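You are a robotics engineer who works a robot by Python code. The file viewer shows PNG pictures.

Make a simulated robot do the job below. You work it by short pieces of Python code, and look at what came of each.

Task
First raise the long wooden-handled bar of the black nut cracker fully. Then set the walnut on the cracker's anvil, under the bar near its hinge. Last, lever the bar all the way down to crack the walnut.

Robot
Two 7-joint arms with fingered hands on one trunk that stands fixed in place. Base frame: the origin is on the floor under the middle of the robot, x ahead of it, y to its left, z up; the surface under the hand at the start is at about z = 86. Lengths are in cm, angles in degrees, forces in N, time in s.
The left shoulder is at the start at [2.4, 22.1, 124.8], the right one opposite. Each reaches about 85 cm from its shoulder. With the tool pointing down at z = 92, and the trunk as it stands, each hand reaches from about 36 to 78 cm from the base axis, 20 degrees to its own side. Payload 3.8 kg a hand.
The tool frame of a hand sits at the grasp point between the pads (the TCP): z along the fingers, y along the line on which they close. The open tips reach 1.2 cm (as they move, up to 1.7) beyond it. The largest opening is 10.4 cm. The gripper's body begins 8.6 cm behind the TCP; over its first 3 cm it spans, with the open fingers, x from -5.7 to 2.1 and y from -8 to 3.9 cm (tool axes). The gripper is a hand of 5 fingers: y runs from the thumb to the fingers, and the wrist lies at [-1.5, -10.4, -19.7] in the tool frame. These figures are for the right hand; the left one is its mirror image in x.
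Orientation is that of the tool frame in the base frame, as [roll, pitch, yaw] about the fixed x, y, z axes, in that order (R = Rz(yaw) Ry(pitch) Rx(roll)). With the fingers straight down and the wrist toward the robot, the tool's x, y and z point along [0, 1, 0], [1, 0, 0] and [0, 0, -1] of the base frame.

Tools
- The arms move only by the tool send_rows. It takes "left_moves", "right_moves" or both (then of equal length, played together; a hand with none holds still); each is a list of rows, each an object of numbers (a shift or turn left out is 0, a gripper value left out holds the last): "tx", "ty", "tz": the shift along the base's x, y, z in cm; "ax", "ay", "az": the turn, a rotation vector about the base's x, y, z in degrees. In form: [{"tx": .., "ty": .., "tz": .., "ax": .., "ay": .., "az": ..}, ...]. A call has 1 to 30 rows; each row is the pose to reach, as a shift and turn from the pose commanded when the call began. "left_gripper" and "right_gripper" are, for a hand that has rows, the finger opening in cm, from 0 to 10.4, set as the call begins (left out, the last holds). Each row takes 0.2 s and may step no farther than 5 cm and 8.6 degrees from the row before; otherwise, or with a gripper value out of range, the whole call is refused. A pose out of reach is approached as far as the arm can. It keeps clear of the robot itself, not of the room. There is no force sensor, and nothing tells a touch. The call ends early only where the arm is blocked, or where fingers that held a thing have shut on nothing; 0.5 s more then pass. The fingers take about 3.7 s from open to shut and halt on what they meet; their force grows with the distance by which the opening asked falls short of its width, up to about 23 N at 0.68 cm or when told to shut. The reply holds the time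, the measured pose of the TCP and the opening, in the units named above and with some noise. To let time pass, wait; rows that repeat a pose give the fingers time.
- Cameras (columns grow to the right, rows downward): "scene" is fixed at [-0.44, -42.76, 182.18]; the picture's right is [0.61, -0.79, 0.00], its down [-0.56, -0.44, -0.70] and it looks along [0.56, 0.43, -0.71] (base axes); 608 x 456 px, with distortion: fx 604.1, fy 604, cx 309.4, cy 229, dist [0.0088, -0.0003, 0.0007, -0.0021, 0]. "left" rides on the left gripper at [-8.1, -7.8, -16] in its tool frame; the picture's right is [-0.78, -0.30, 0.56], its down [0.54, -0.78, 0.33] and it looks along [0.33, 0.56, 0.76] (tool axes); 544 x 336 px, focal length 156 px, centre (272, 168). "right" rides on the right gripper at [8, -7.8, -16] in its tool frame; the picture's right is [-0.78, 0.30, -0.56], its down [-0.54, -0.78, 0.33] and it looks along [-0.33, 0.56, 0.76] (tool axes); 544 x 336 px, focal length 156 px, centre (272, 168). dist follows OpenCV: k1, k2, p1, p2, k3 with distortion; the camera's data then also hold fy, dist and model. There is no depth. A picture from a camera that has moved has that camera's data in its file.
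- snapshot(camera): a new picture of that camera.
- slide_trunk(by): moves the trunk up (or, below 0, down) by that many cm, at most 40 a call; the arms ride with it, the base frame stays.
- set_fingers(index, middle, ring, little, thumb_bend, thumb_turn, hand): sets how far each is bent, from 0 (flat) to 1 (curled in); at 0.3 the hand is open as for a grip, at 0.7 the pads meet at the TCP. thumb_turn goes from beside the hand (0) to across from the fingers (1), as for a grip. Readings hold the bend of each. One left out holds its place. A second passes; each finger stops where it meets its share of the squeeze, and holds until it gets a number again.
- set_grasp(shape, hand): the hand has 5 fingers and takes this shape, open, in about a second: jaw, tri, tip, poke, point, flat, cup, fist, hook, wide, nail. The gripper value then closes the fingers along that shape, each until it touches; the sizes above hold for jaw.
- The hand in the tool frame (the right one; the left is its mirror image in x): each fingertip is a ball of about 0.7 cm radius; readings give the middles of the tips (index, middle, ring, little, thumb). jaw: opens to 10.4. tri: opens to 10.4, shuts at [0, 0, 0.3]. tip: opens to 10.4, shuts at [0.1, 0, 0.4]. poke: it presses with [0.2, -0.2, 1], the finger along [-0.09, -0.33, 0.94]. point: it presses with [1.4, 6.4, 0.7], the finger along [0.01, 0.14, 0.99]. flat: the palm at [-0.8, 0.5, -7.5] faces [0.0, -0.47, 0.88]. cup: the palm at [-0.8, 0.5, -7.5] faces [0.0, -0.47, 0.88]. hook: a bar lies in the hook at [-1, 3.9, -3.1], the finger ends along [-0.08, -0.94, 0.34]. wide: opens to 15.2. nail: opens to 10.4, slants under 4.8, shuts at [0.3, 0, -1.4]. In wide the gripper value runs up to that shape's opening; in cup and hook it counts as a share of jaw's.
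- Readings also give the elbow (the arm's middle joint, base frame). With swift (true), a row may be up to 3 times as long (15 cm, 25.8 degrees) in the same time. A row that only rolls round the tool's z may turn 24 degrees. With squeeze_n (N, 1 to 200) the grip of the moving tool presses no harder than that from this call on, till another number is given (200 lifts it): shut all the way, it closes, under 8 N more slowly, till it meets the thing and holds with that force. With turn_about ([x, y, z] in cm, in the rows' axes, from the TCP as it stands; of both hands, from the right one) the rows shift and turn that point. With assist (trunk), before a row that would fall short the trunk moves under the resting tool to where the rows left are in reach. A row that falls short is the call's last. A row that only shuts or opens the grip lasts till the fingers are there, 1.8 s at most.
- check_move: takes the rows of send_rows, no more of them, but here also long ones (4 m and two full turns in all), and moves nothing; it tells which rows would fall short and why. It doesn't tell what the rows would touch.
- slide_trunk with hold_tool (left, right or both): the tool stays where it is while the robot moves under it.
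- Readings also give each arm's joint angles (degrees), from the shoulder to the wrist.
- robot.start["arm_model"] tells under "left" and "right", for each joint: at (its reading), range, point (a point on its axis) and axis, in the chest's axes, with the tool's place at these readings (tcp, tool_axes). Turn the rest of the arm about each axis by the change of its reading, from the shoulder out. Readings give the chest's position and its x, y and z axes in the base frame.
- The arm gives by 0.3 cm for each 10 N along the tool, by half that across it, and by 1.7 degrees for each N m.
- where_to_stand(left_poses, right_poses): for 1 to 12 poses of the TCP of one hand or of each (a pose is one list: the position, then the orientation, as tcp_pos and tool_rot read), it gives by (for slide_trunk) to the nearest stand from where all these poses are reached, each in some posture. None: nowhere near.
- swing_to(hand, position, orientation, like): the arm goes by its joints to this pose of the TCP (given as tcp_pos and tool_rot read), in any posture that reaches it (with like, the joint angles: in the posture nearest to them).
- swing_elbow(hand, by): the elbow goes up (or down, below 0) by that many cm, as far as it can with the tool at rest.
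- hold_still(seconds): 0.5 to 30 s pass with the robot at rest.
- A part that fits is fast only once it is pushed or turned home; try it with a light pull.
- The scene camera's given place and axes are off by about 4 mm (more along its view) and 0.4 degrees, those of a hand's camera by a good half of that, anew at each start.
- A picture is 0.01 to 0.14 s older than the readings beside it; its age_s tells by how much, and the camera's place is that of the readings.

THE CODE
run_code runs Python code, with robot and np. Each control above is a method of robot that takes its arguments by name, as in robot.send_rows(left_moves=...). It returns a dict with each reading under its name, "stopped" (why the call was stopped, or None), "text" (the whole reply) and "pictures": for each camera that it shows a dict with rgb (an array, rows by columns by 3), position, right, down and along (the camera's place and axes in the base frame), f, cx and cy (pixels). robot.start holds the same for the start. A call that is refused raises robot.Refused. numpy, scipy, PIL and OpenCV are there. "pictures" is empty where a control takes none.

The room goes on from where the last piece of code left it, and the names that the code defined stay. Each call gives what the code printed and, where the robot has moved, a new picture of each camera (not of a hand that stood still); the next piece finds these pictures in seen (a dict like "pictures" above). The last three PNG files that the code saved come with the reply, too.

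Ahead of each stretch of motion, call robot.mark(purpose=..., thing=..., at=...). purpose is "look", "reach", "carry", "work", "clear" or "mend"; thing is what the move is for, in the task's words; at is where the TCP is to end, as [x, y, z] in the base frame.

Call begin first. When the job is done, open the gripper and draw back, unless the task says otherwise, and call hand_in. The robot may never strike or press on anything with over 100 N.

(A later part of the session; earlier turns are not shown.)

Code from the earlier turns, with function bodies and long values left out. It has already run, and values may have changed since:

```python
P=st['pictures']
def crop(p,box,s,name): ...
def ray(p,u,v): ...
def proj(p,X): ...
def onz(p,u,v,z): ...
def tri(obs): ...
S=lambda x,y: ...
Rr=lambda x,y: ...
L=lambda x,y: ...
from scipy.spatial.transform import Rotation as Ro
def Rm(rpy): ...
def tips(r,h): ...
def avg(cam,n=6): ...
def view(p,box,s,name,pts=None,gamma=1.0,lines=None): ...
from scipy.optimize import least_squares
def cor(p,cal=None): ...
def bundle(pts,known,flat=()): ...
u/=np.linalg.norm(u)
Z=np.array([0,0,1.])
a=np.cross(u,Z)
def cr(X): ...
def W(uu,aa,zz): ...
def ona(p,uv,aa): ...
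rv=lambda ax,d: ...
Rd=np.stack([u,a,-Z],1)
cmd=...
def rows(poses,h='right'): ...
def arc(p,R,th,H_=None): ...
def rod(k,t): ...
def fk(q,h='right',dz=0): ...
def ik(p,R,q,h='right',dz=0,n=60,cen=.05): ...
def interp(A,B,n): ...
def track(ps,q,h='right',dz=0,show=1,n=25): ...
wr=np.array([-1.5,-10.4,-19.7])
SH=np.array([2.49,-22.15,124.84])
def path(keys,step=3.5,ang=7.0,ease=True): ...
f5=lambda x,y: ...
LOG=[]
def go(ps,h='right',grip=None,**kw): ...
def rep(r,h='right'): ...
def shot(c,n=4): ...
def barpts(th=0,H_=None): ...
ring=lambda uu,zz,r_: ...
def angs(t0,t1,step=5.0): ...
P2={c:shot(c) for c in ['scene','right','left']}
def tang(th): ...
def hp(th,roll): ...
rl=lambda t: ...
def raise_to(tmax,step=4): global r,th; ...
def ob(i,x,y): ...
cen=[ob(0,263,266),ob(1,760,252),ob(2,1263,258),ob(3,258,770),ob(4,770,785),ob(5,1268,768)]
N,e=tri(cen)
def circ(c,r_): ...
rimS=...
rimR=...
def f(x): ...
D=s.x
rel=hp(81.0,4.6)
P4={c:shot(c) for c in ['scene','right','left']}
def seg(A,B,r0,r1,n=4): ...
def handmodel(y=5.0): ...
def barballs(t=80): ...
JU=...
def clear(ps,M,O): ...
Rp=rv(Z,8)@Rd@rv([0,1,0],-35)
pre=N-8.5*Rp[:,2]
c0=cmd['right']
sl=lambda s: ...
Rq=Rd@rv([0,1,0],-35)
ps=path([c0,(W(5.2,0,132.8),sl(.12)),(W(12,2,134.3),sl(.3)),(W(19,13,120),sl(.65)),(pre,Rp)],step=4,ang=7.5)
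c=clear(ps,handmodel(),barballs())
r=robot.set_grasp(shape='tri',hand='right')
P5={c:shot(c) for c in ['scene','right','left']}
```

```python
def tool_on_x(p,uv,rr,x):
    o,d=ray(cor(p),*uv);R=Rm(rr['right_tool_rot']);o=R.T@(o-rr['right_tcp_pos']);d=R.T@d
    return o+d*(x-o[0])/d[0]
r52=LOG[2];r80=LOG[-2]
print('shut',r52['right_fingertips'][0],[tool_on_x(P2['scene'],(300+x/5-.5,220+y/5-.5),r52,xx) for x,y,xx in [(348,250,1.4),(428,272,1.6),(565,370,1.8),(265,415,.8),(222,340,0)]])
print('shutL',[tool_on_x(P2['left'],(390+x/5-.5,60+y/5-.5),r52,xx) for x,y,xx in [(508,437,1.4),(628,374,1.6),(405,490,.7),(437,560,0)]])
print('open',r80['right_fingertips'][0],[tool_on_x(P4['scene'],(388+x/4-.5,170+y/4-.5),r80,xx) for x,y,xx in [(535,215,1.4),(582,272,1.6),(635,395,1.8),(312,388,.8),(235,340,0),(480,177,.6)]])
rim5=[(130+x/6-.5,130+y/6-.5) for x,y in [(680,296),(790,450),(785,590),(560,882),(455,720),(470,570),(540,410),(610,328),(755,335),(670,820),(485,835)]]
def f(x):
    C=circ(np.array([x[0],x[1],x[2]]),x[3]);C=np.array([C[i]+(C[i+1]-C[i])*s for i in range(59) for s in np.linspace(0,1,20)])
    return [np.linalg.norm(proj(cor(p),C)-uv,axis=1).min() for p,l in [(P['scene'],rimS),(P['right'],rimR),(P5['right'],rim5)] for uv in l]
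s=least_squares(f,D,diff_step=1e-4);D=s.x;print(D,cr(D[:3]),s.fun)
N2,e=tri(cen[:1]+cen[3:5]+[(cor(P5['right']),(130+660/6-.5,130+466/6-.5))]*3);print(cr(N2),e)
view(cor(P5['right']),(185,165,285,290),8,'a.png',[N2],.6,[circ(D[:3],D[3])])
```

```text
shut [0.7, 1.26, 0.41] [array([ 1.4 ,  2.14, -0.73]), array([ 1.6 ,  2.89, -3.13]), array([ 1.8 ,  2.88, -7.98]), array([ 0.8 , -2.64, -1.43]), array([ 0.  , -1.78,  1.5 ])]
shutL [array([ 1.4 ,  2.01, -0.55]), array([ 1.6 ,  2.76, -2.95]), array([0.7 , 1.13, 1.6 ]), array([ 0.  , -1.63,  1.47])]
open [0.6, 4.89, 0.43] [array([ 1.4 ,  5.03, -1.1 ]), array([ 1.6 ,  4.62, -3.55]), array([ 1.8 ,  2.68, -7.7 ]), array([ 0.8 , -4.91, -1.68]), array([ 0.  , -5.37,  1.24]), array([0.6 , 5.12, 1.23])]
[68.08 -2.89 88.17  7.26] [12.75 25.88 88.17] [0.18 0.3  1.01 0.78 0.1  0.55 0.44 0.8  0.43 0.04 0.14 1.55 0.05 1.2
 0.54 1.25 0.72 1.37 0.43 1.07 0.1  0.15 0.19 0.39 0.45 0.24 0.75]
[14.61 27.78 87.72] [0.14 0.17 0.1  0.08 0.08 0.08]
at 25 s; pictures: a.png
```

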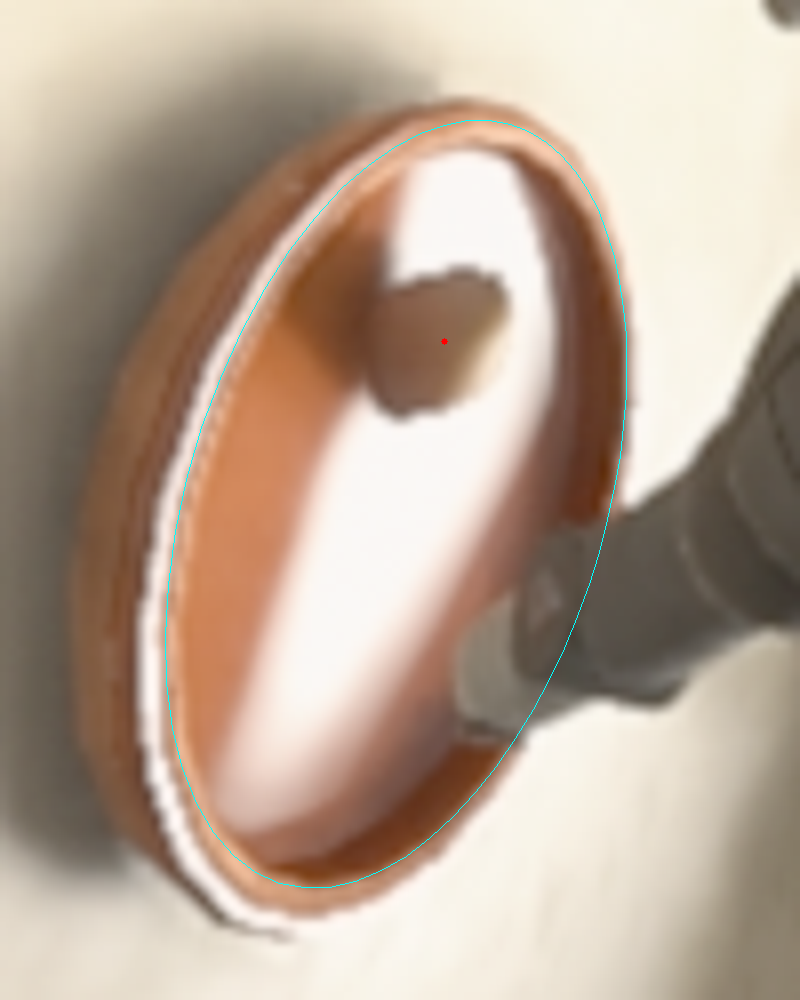

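```python
Rp2=rv(Z,3)@rv(u,-6)@Rd@rv([0,1,0],-30)
off=-.25*u+.05*a+.04*Z
gp=N2-.78*Rp2[:,2]+off
n=12;ss=np.arange(1,n+1)/n;ss=.35*ss+.65*(1-np.cos(np.pi*ss))/2
A=cmd['right'];w=Ro.from_matrix(Rp2@A[1].T).as_rotvec()
ps=[]
for s_ in ss:
    d=gp-A[0];sh=1-(1-s_)**1.6
    ps.append((A[0]+d*[sh,sh,s_],Ro.from_rotvec(w*sh).as_matrix()@A[1]))
print(robot.check_move(right_moves=rows(ps))['text'])
robot.mark(purpose='reach',thing='walnut',at=gp.tolist())
r=go(ps,grip=4.7,squeeze_n=10)
P6={c:shot(c) for c in ['scene','right','left']}
print(cr(tips(r,'right')))
view(cor(P6['right']),(190,140,340,290),7,'a.png',np.vstack([tips(r,'right'),N2]),.6)
view(cor(P6['scene']),(290,230,410,340),8,'b.png',np.vstack([tips(r,'right'),N2]),.7)
view(cor(P6['left']),(310,130,400,210),10,'c.png',np.vstack([tips(r,'right'),N2]),.8)
```

```text
every row is in reach
right fingertips at the last pose, as now bent (base frame): [[71.4, 4.4, 88.3], [72.5, 3.5, 89.2], [66.7, -0.8, 94.2], [67.0, -1.5, 95.1], [64.1, -4.6, 87.7]]
t 28.3 None tcp(uaz) [14.92 27.57 88.73] err [ 0.17 -0.16  0.3 ] roterr [ 0.11 -0.18 -0.24] w 4.61
  q [65.2, 10.2, -77.3, 56.2, 27.3, -38.7, 8.0] elbow [ 25.36 -16.86 112.03] 
  tips [[0.87, 2.87, 0.37], [-0.9, 3.01, 0.37], [-2.48, -0.68, -5.53], [-3.65, -0.95, -6.25], [-0.09, -3.18, 0.31]] [0.54, 0.52, 0.95, 0.96, 0.52, 1.0]
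[[15.63 30.47 88.27]
 [14.1  30.6  89.17]
 [15.49 26.25 94.66]
 [14.82 25.89 95.83]
 [14.53 24.45 88.18]]
at 29 s; pictures: scene, right, a.png, b.png, c.png
```

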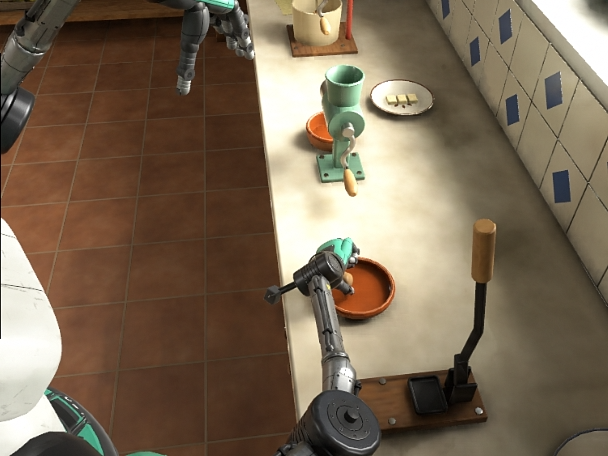

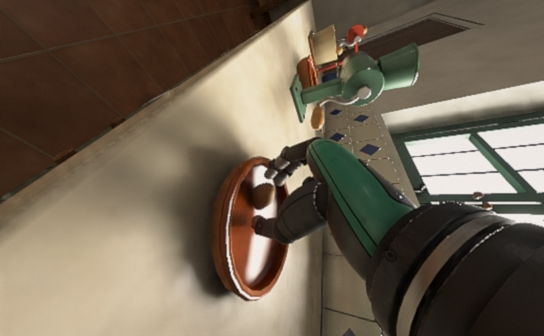

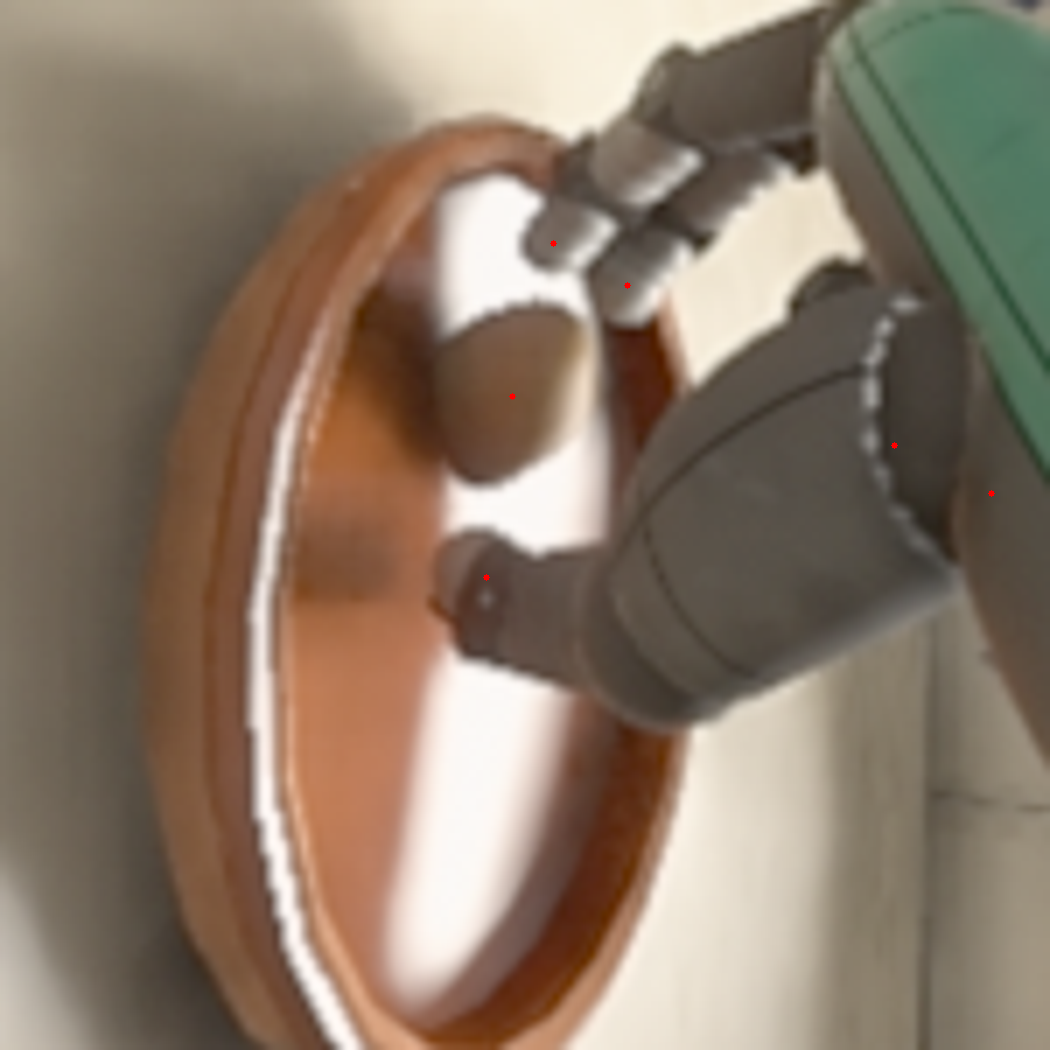

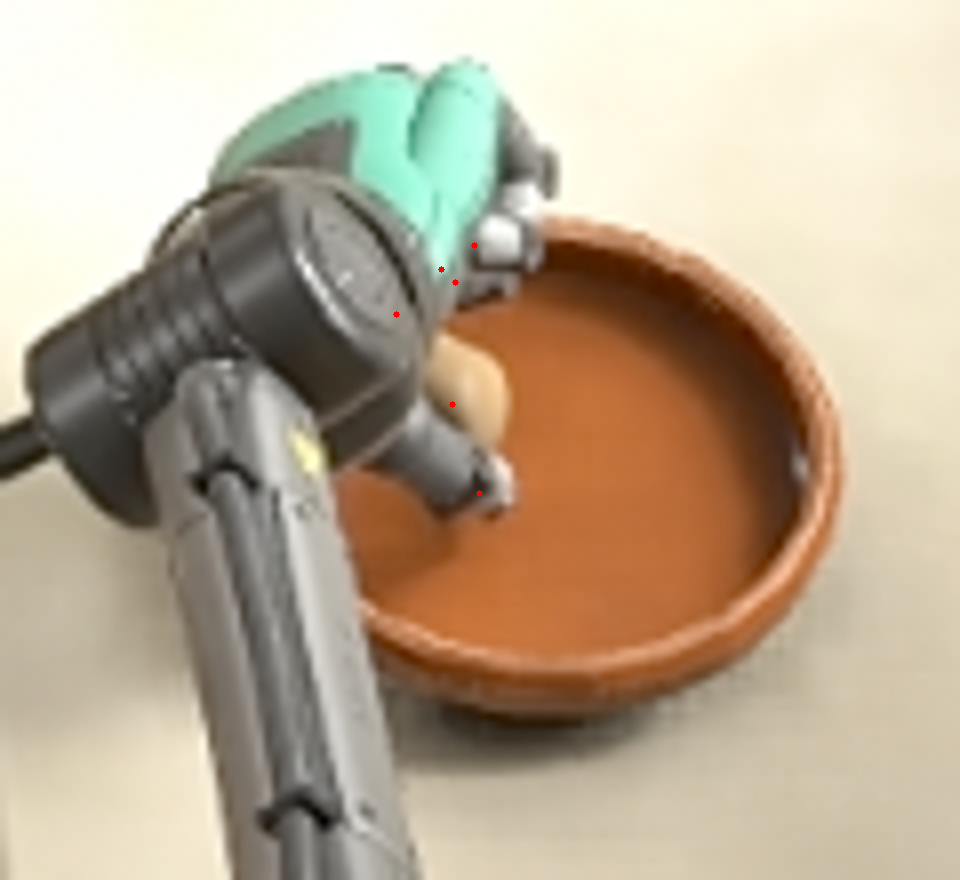

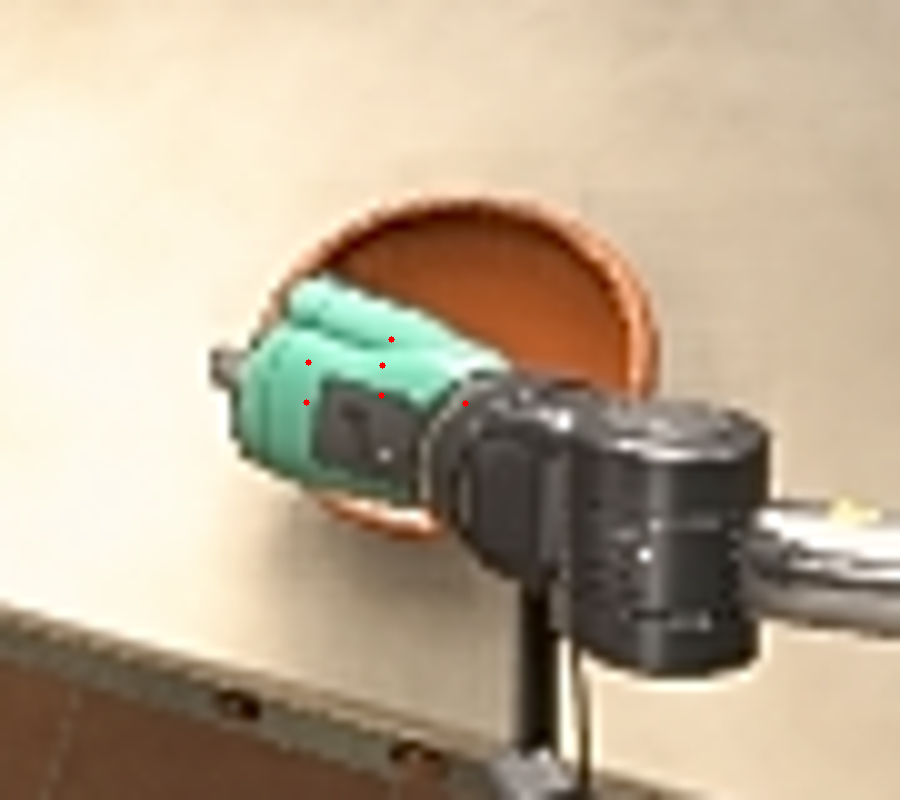

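```python
gp2=gp-.3*Z+.2*a
r=go([(gp2,Rp2)]*3,grip=0,squeeze_n=7)
P7={c:shot(c) for c in ['scene','right']}
print(cr(tips(r,'right')))
view(cor(P7['right']),(190,140,340,290),7,'a.png',np.vstack([tips(r,'right'),N2]),.6)
view(cor(P7['scene']),(290,230,410,340),8,'b.png',np.vstack([tips(r,'right'),N2]),.7)
```

```text
t 29.7 None tcp(uaz) [14.75 27.97 88.23] err [-0.    0.03  0.1 ] roterr [ 0.19 -0.18 -0.19] w 2.6
  q [65.3, 9.2, -77.4, 54.5, 27.6, -38.1, 7.6] elbow [ 25.6  -16.59 111.69] 
  tips [[0.86, 1.93, 0.39], [-0.94, 1.96, 0.5], [-2.48, -0.68, -5.53], [-3.65, -0.95, -6.25], [-0.01, -2.49, 0.35]] [0.6, 0.6, 0.95, 0.96, 0.59, 1.0]
[[15.39 29.94 87.66]
 [13.78 29.96 88.47]
 [15.32 26.65 94.16]
 [14.65 26.29 95.33]
 [14.44 25.53 87.68]]
at 30 s; pictures: scene, right, a.png, b.png
```

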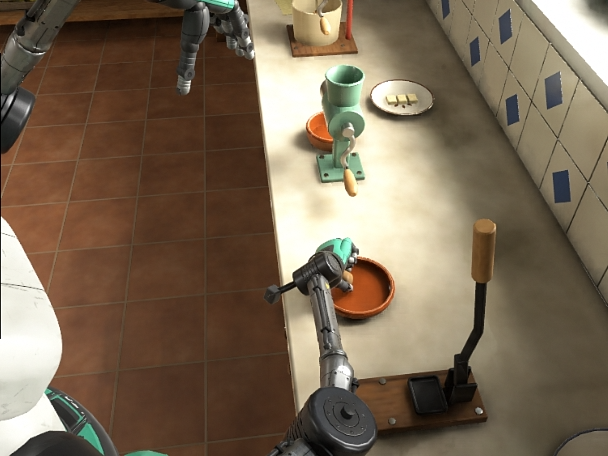

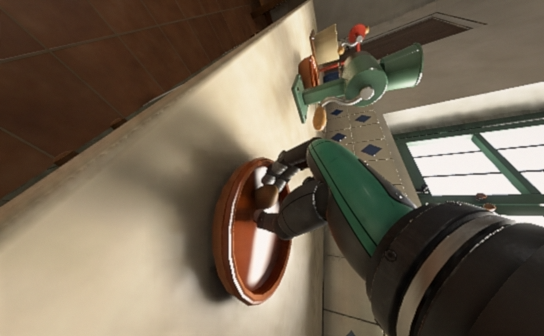

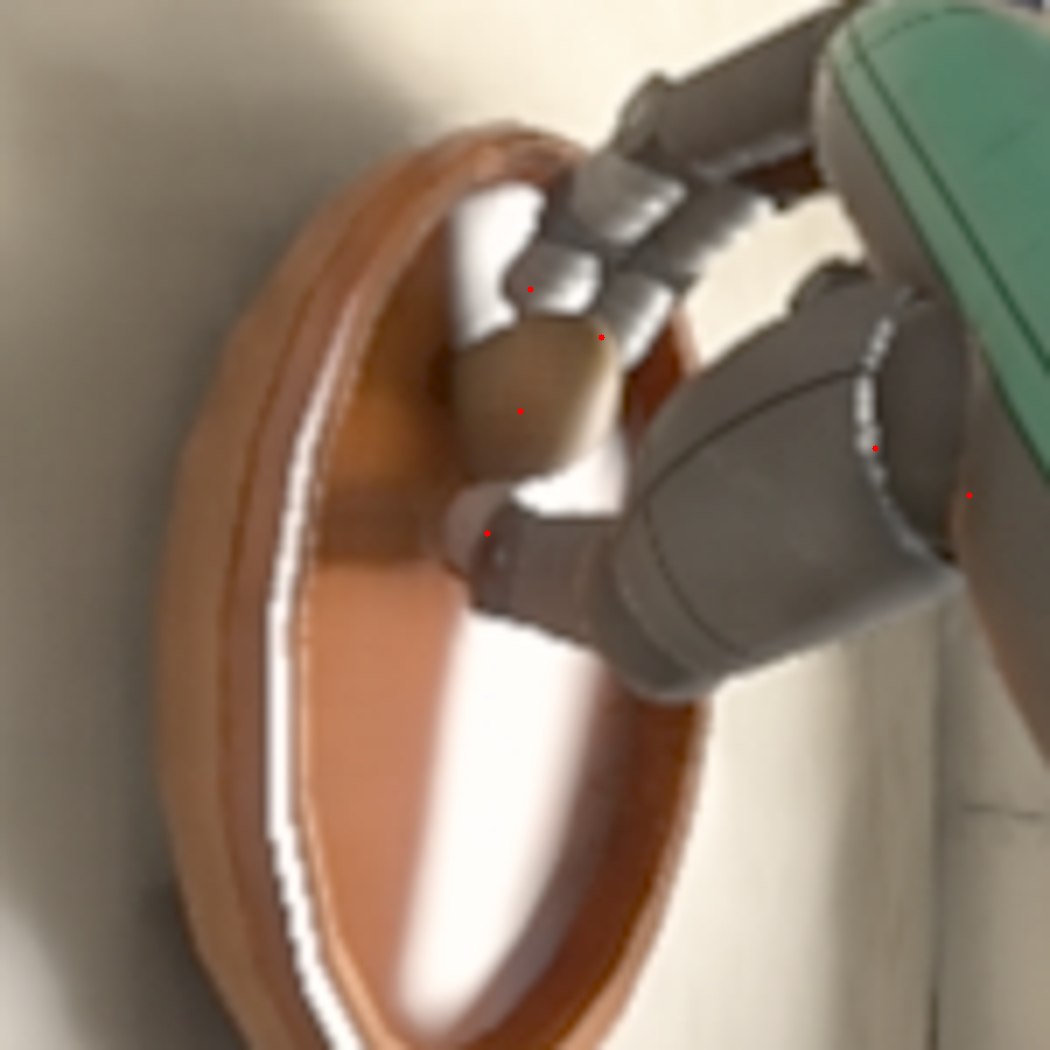

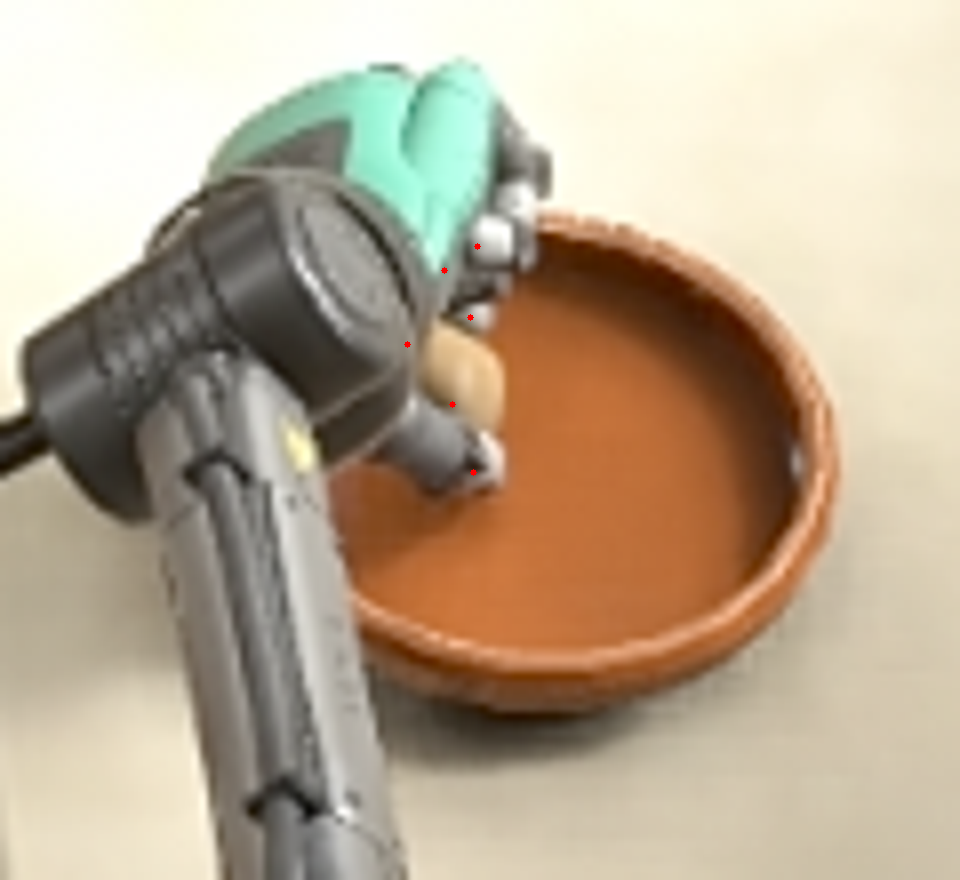

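```python
Rq=rv(u,-5)@Rd@rv([0,1,0],-31)
nt=np.array([-.1,-.05,.3])
above=W(6.2,-.05,92.2)-Rq@nt
ps=path([cmd['right'],(gp2+4.5*Z-.6*a,Rp2),(W(13.5,17,96),Rp2),(W(9.5,3.5,95.2),Rq),(above,Rq)],step=3,ang=6)
print(len(ps),robot.check_move(right_moves=rows(ps))['text'])
robot.mark(purpose='carry',thing='walnut to the anvil',at=(W(5.4,-.05,90)-Rq@nt).tolist())
r=go(ps)
P8={c:shot(c) for c in ['scene','right','left']}
Nn=np.array(r['right_tcp_pos'])+Rm(r['right_tool_rot'])@nt
anv=lambda z,i=0:np.array([W(*x,z) for x in [(2.9+i,-3.38+i),(7.9-i,-3.38+i),(7.9-i,3.22-i),(2.9+i,3.22-i),(2.9+i,-3.38+i)]])
print(cr(tips(r,'right')))
view(cor(P8['right']),(190,130,340,280),7,'a.png',np.vstack([tips(r,'right'),Nn]),.5,[anv(88.93),barpts(80)])
view(cor(P8['scene']),(370,320,490,440),8,'b.png',np.vstack([tips(r,'right'),Nn]),.6,[anv(88.93)])
view(cor(P8['left']),(410,110,500,200),10,'c.png',np.vstack([tips(r,'right'),Nn]),.7,[anv(88.93)])
```

```text
14 every row is in reach
right fingertips at the last pose, as now bent (base frame): [[55.2, -23.8, 91.8], [56.3, -25.1, 92.7], [52.8, -26.1, 98.4], [53.0, -26.7, 99.5], [52.6, -27.6, 92.0]]
t 33.2 None tcp(uaz) [ 6.45 -0.17 92.62] err [ 0.01 -0.16  0.21] roterr [0.36 0.09 0.15] w 2.54
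  q [56.5, 66.7, -73.8, 110.0, 32.2, -38.6, 10.6] elbow [ 19.02 -43.8  117.03] 
  tips [[0.84, 1.85, 0.43], [-0.81, 1.98, 0.28], [-2.51, -0.41, -6.57], [-3.71, -0.61, -6.99], [0.02, -2.23, 0.31]] [0.6, 0.61, 1.0, 1.0, 0.6, 1.0]
[[  6.95   1.73  91.97]
 [  5.61   1.79  92.96]
 [  7.67  -1.14  99.49]
 [  6.85  -1.42 100.45]
 [  6.3   -2.37  92.16]]
at 33 s; pictures: scene, right, a.png, b.png, c.png
```

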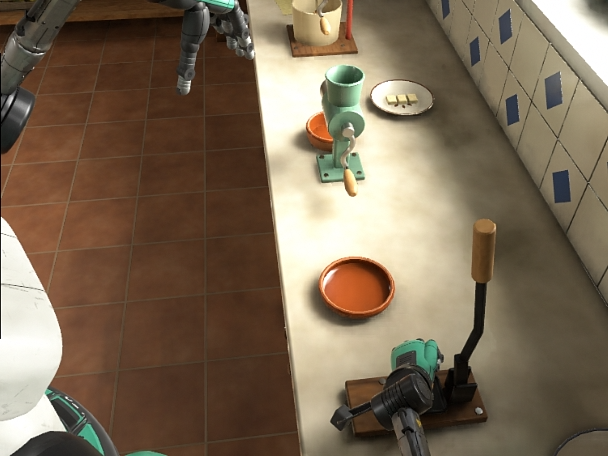

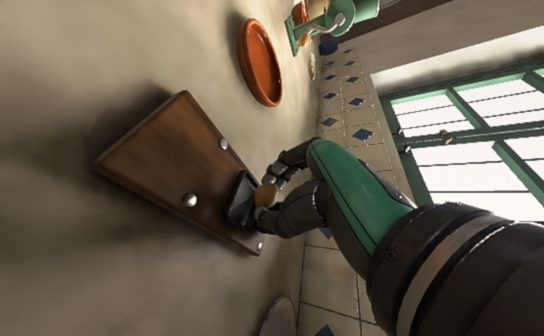

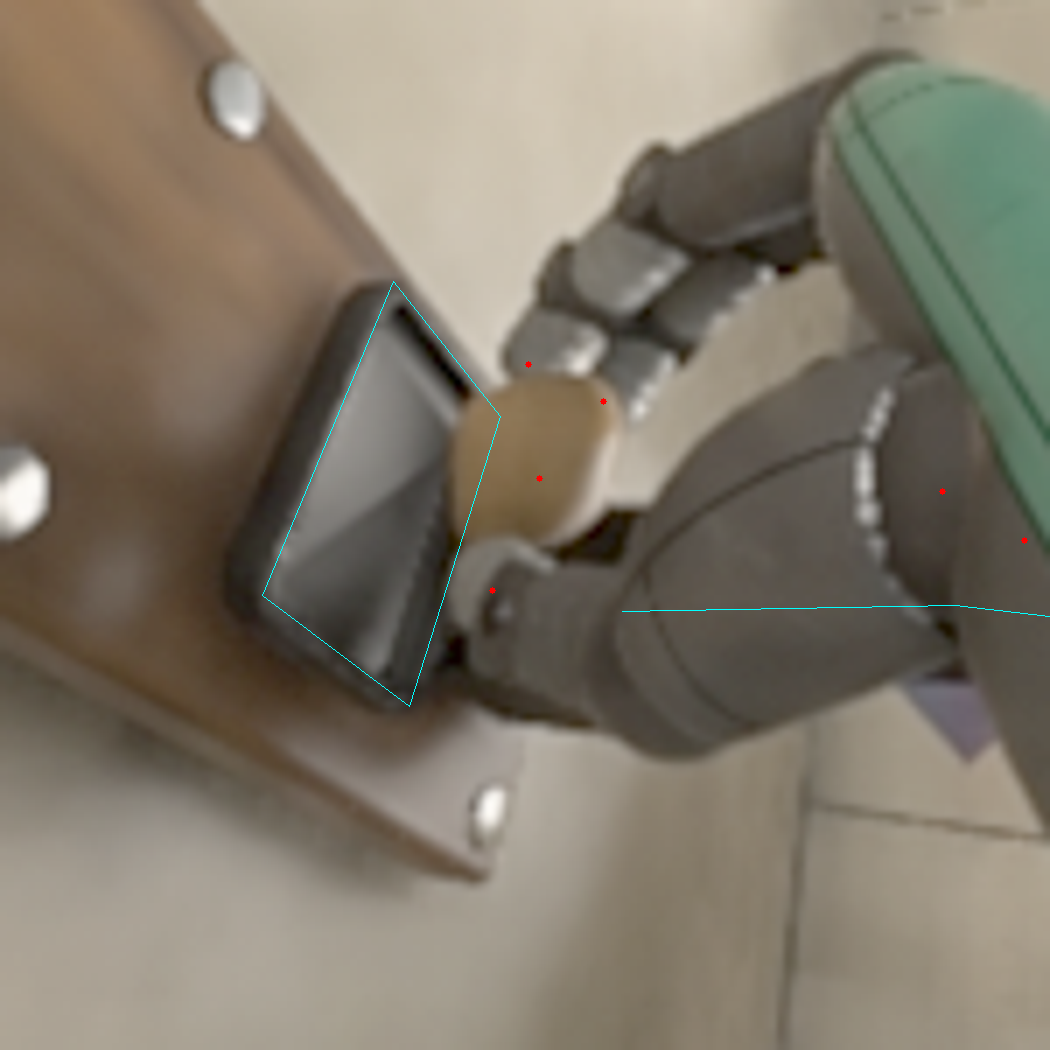

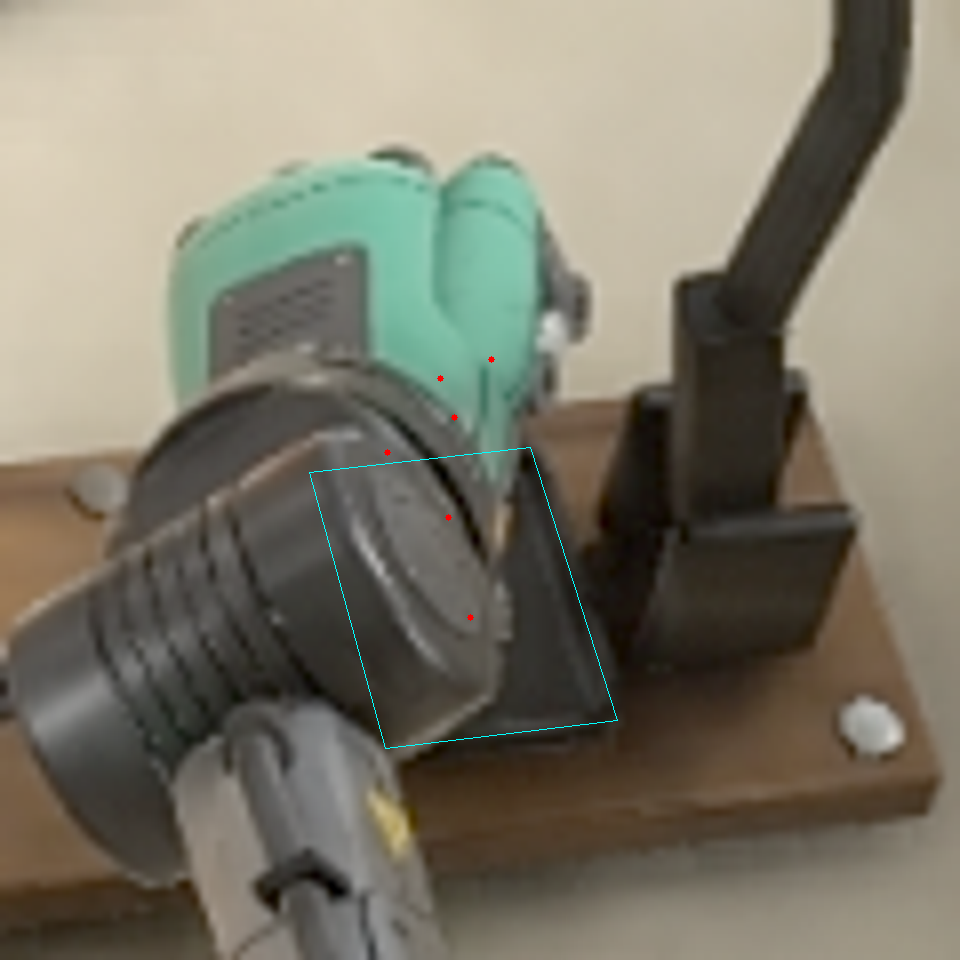

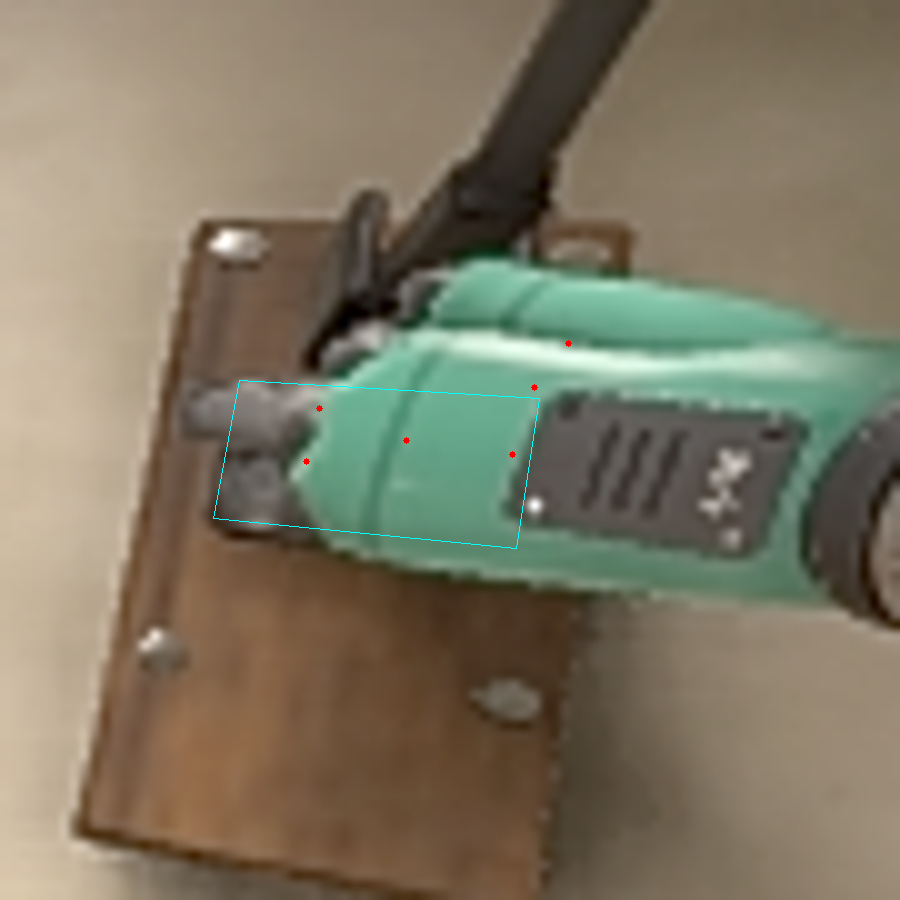

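```python
nt=np.array([-.05,.1,.27])
pl=W(5.35,.05,89.88)-Rq@nt
A=cmd['right'][0]
ps=[(A+(pl-A)*[sh,sh,s_],Rq) for sh,s_ in [(.45,.25),(.85,.6),(1,.87),(1,1)]]
robot.mark(purpose='carry',thing='walnut to the anvil',at=pl.tolist())
r=go(ps)
P9={c:shot(c) for c in ['scene','right']}
Nn=np.array(r['right_tcp_pos'])+Rm(r['right_tool_rot'])@nt
print(cr(tips(r,'right')),cr(Nn))
view(cor(P9['right']),(210,140,330,260),8,'a.png',np.vstack([tips(r,'right'),Nn,W(5.4,-.08,88.35)]),.5,[anv(88.93)])
view(cor(P9['scene']),(370,320,490,440),8,'b.png',np.vstack([tips(r,'right'),Nn]),.6,[anv(88.93)])
```

```text
t 34.4 None tcp(uaz) [ 5.58  0.04 90.15] err [0.05 0.1  0.07] roterr [0.36 0.09 0.05] w 2.54
  q [56.5, 64.9, -76.9, 105.8, 29.4, -35.0, 12.5] elbow [ 19.34 -42.98 116.36] 
  tips [[0.84, 1.85, 0.43], [-0.81, 1.98, 0.28], [-2.51, -0.41, -6.57], [-3.71, -0.61, -6.99], [0.02, -2.23, 0.31]] [0.6, 0.61, 1.0, 1.0, 0.6, 1.0]
[[ 6.08  1.95 89.5 ]
 [ 4.75  2.   90.49]
 [ 6.8  -0.93 97.02]
 [ 5.99 -1.21 97.98]
 [ 5.44 -2.16 89.69]] [ 5.4   0.15 89.95]
at 34 s; pictures: scene, right, a.png, b.png
```

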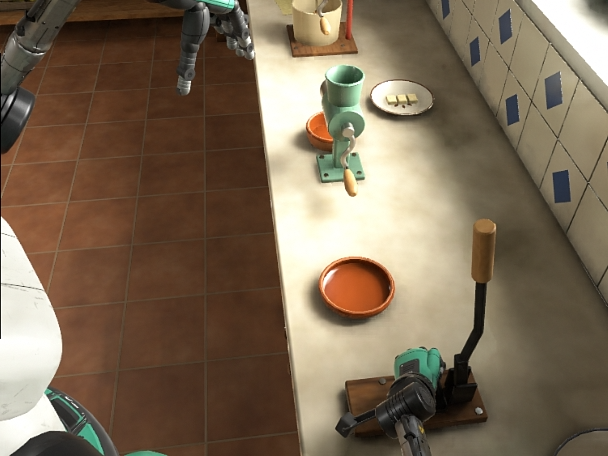

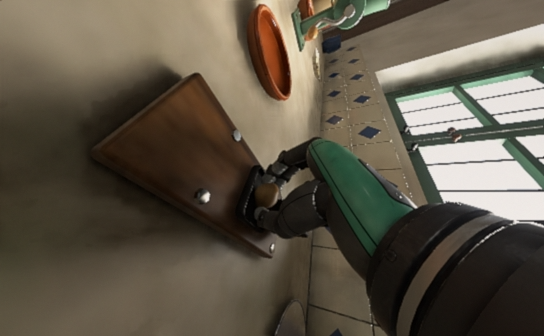

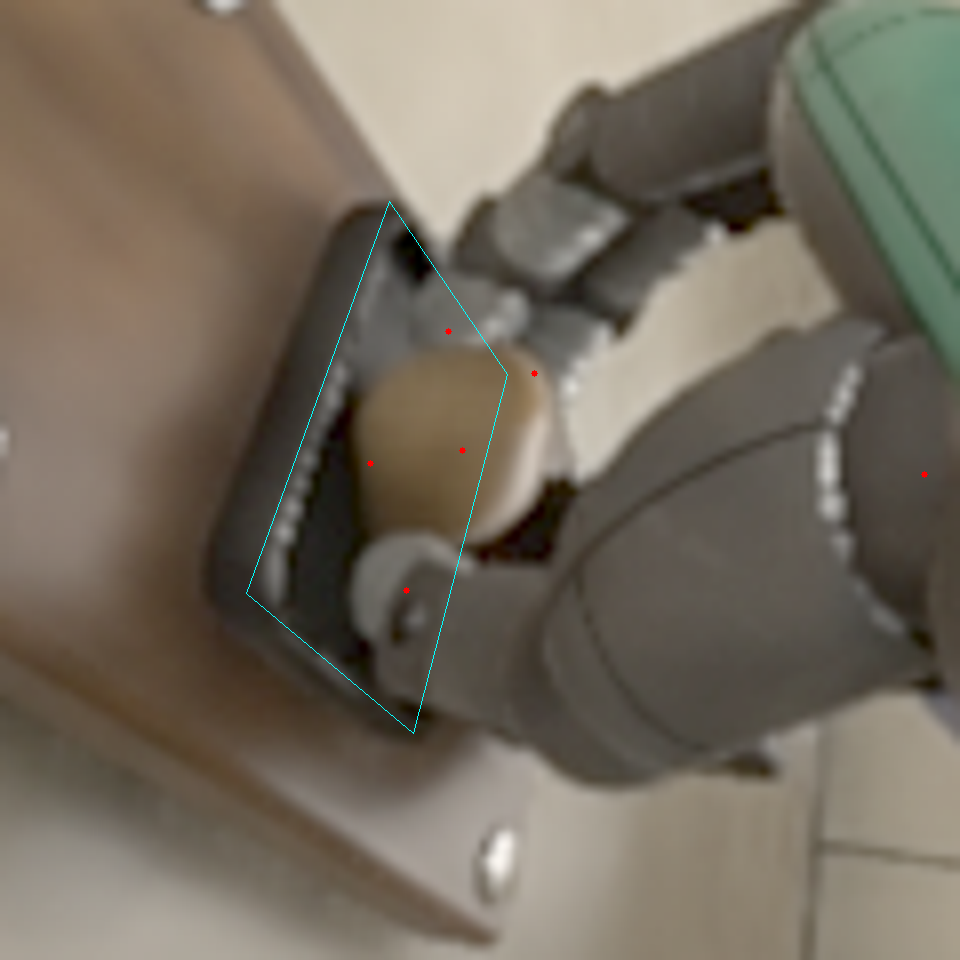

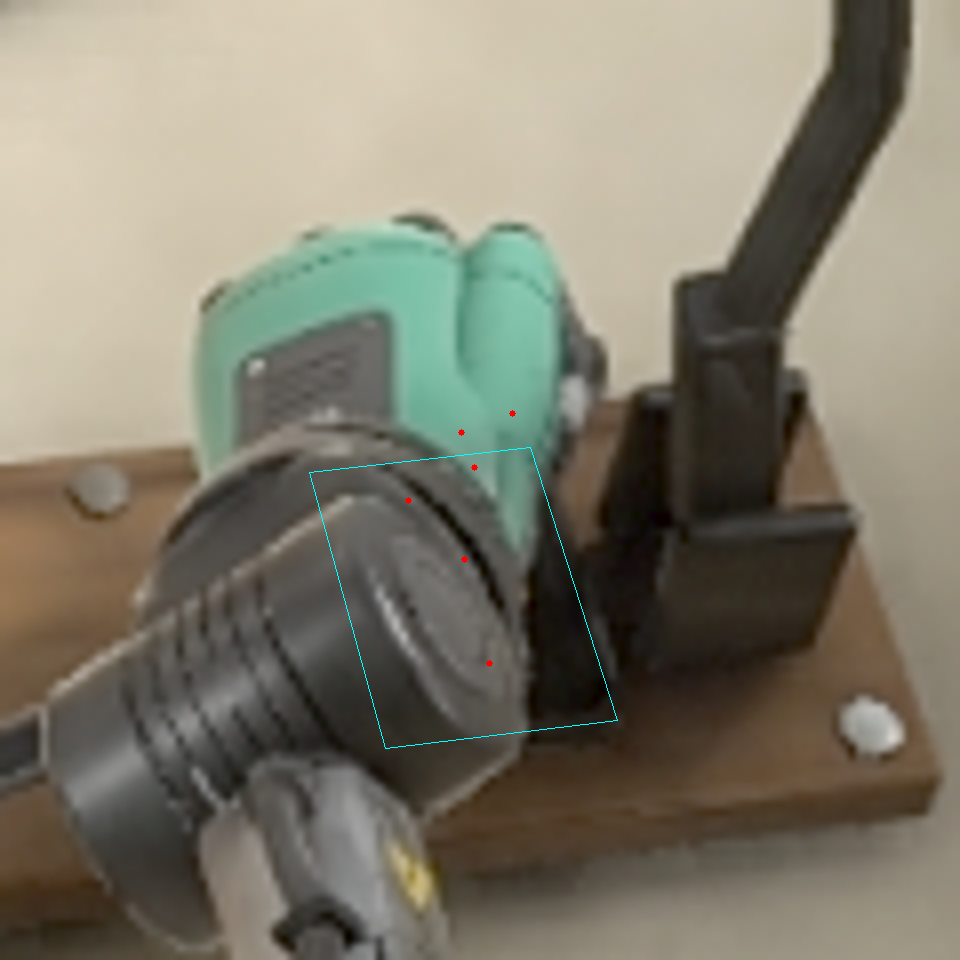

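```python
out=pl+8*Z+7*u-1*a
robot.mark(purpose='clear',thing='walnut on the anvil',at=out.tolist())
ps=[(pl-.08*a,Rq)]*3+[(pl+.25*Z-.08*a,Rq),(pl+1.1*Z+.3*u,Rq),(pl+2.8*Z+1.3*u,Rq),(pl+5*Z+3.3*u-.2*a,Rq),(pl+7*Z+5.6*u-.7*a,Rq),(out,Rq)]
r=go(ps,grip=4.6)
P10={c:shot(c) for c in ['scene','right','left']}
Nn=W(5.4,0,89.7)
view(cor(P10['right']),(180,150,300,270),8,'a.png',[Nn],.5,[anv(88.93)])
view(cor(P10['scene']),(370,320,490,440),8,'b.png',[Nn],.6,[anv(88.93),barpts(80)])
view(cor(P10['left']),(410,110,500,200),10,'c.png',[Nn],.7,[anv(88.93)])
```

```text
t 37.9 None tcp(uaz) [12.3  -1.12 98.11] err [-0.23 -0.05  0.03] roterr [ 0.11 -0.03  0.1 ] w 4.78
  q [59.5, 71.5, -72.6, 125.6, 31.7, -49.3, 16.6] elbow [ 19.42 -45.67 119.09] 
  tips [[0.89, 3.03, 0.33], [-0.75, 2.97, 0.33], [-2.56, -0.68, -5.46], [-3.69, -0.79, -6.18], [0.06, -3.18, 0.35]] [0.52, 0.52, 0.95, 0.96, 0.52, 1.0]
at 38 s; pictures: scene, right, a.png, b.png, c.png
```

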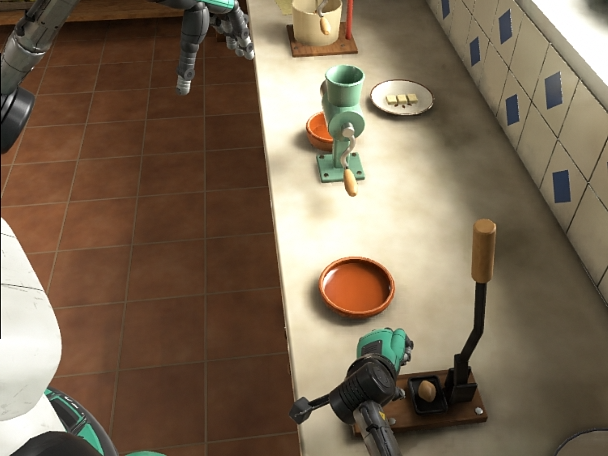

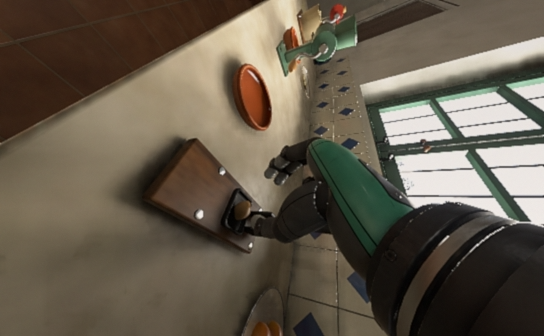

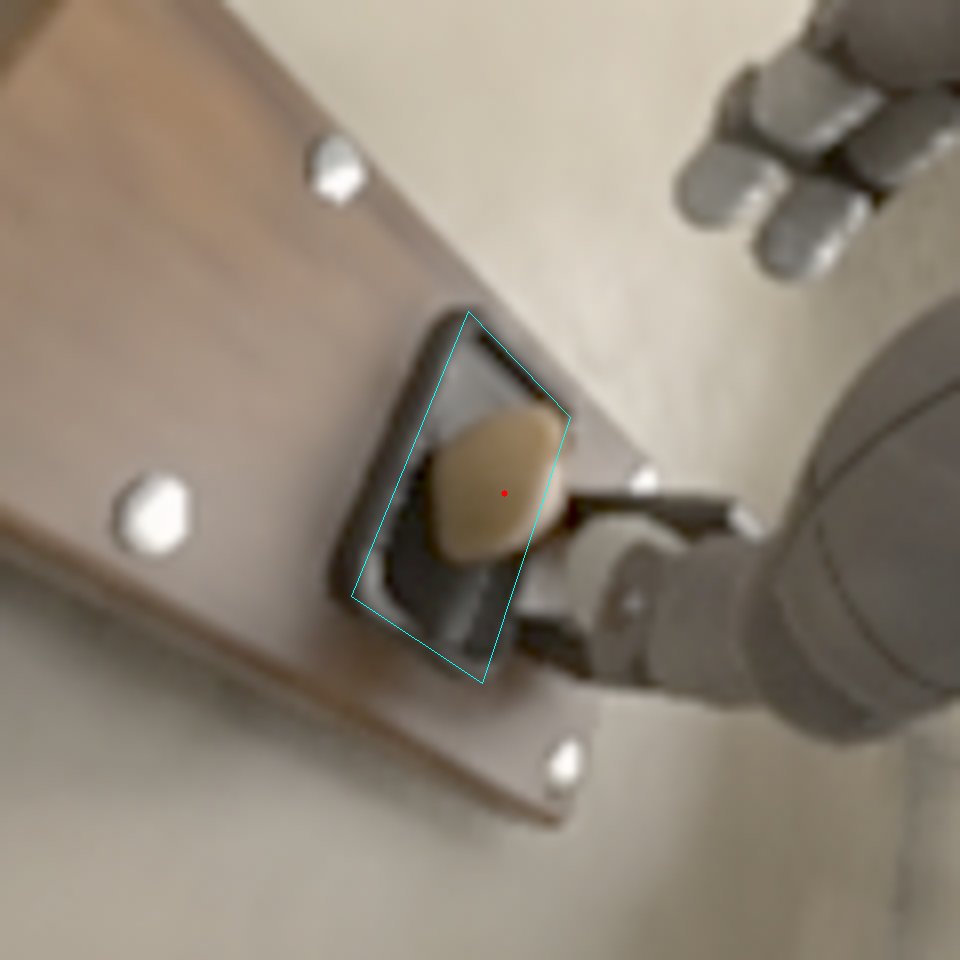

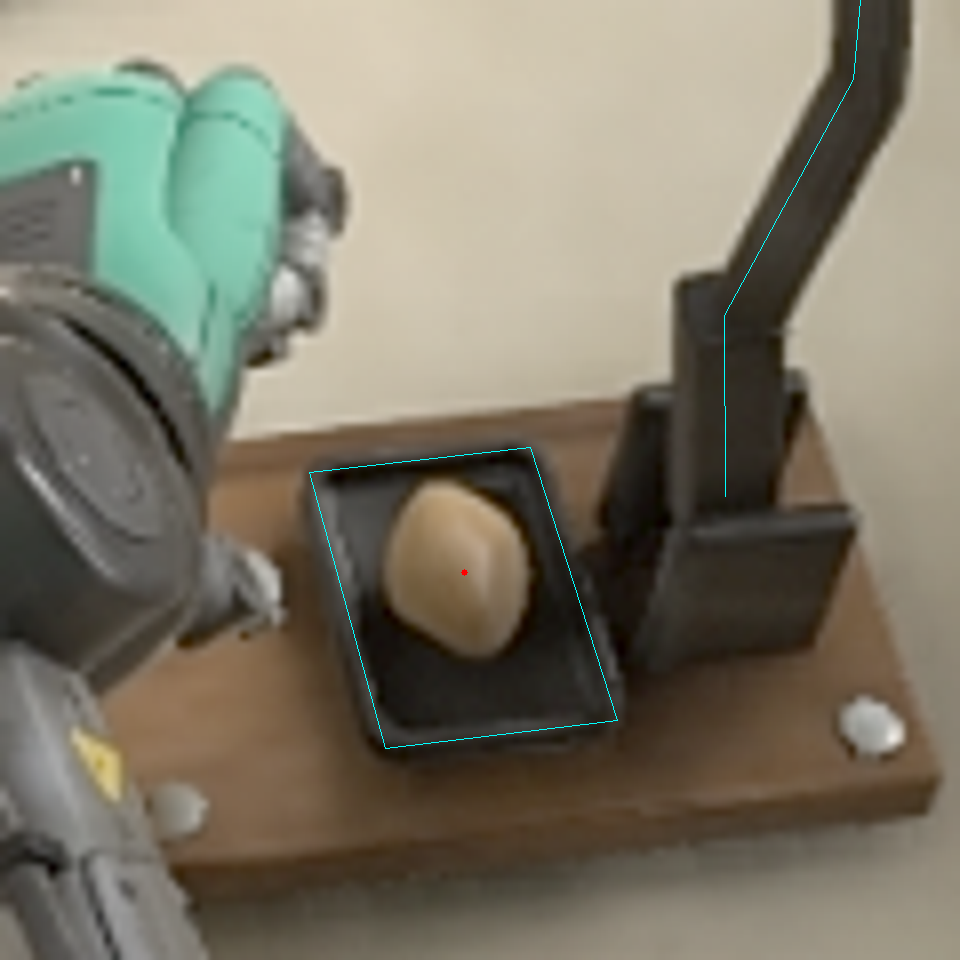

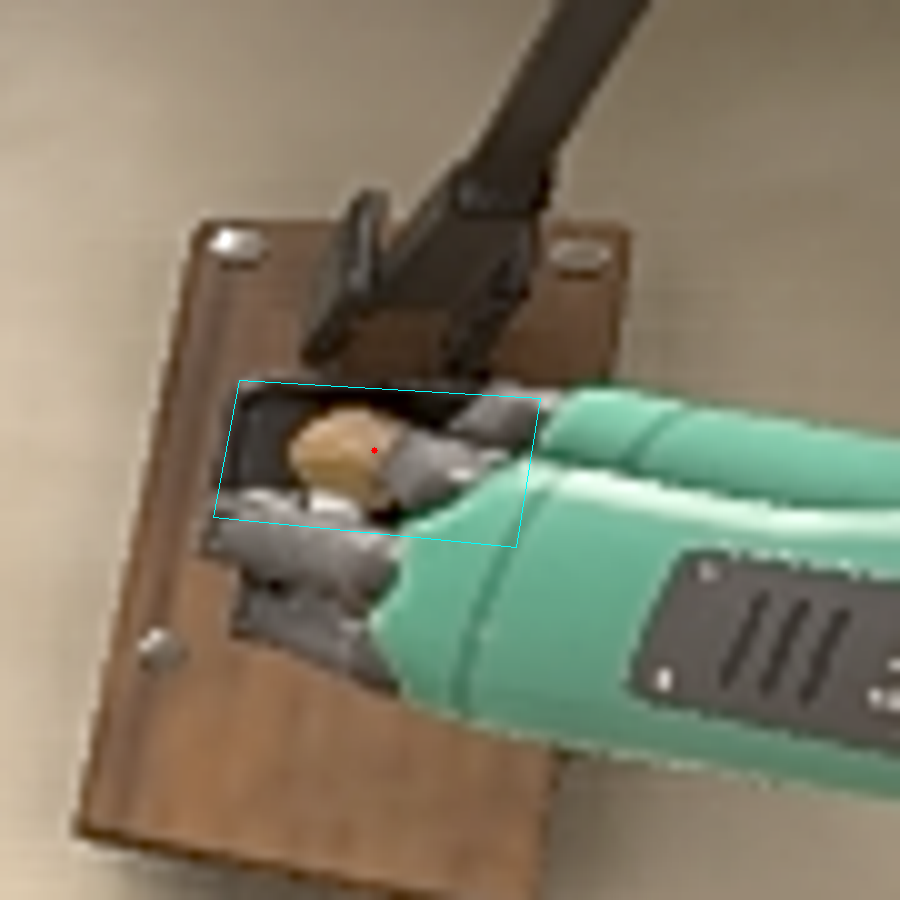

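```python
Rk=rv(u,-42)@Rd
ht=np.array([0,-.15,-6.1])
pk=W(35.0,0,94.2)-Rk@ht
robot.mark(purpose='reach',thing='wooden handle of the raised bar',at=arc(pk,Rk,80)[0].tolist())
r=robot.set_grasp(shape='hook',hand='right');rep(r)
P11={c:shot(c) for c in ['scene','right','left']}
view(cor(P11['right']),(150,60,390,260),5,'a.png',tips(r,'right'),.6)
view(cor(P11['scene']),(320,300,460,440),7,'b.png',tips(r,'right'),.6)
view(cor(P11['left']),(410,120,544,240),8,'c.png',tips(r,'right'),.7)
```

```text
t 39.5 None tcp(uaz) [12.26 -1.15 98.07] err [-0.27 -0.08 -0.01] roterr [ 0.2  -0.02 -0.05] w 4.04
  q [59.5, 71.5, -72.6, 125.6, 31.9, -49.3, 16.5] elbow [ 19.42 -45.67 119.09] 
  tips [[0.82, 3.34, -1.62], [-0.99, 3.84, -1.02], [-2.77, 3.39, -1.45], [-4.72, 2.49, -2.76], [4.88, 4.88, -4.16]] [0.59, 0.51, 0.55, 0.62, 0.78, 0.18]
at 39 s; pictures: scene, right, a.png, b.png, c.png
```

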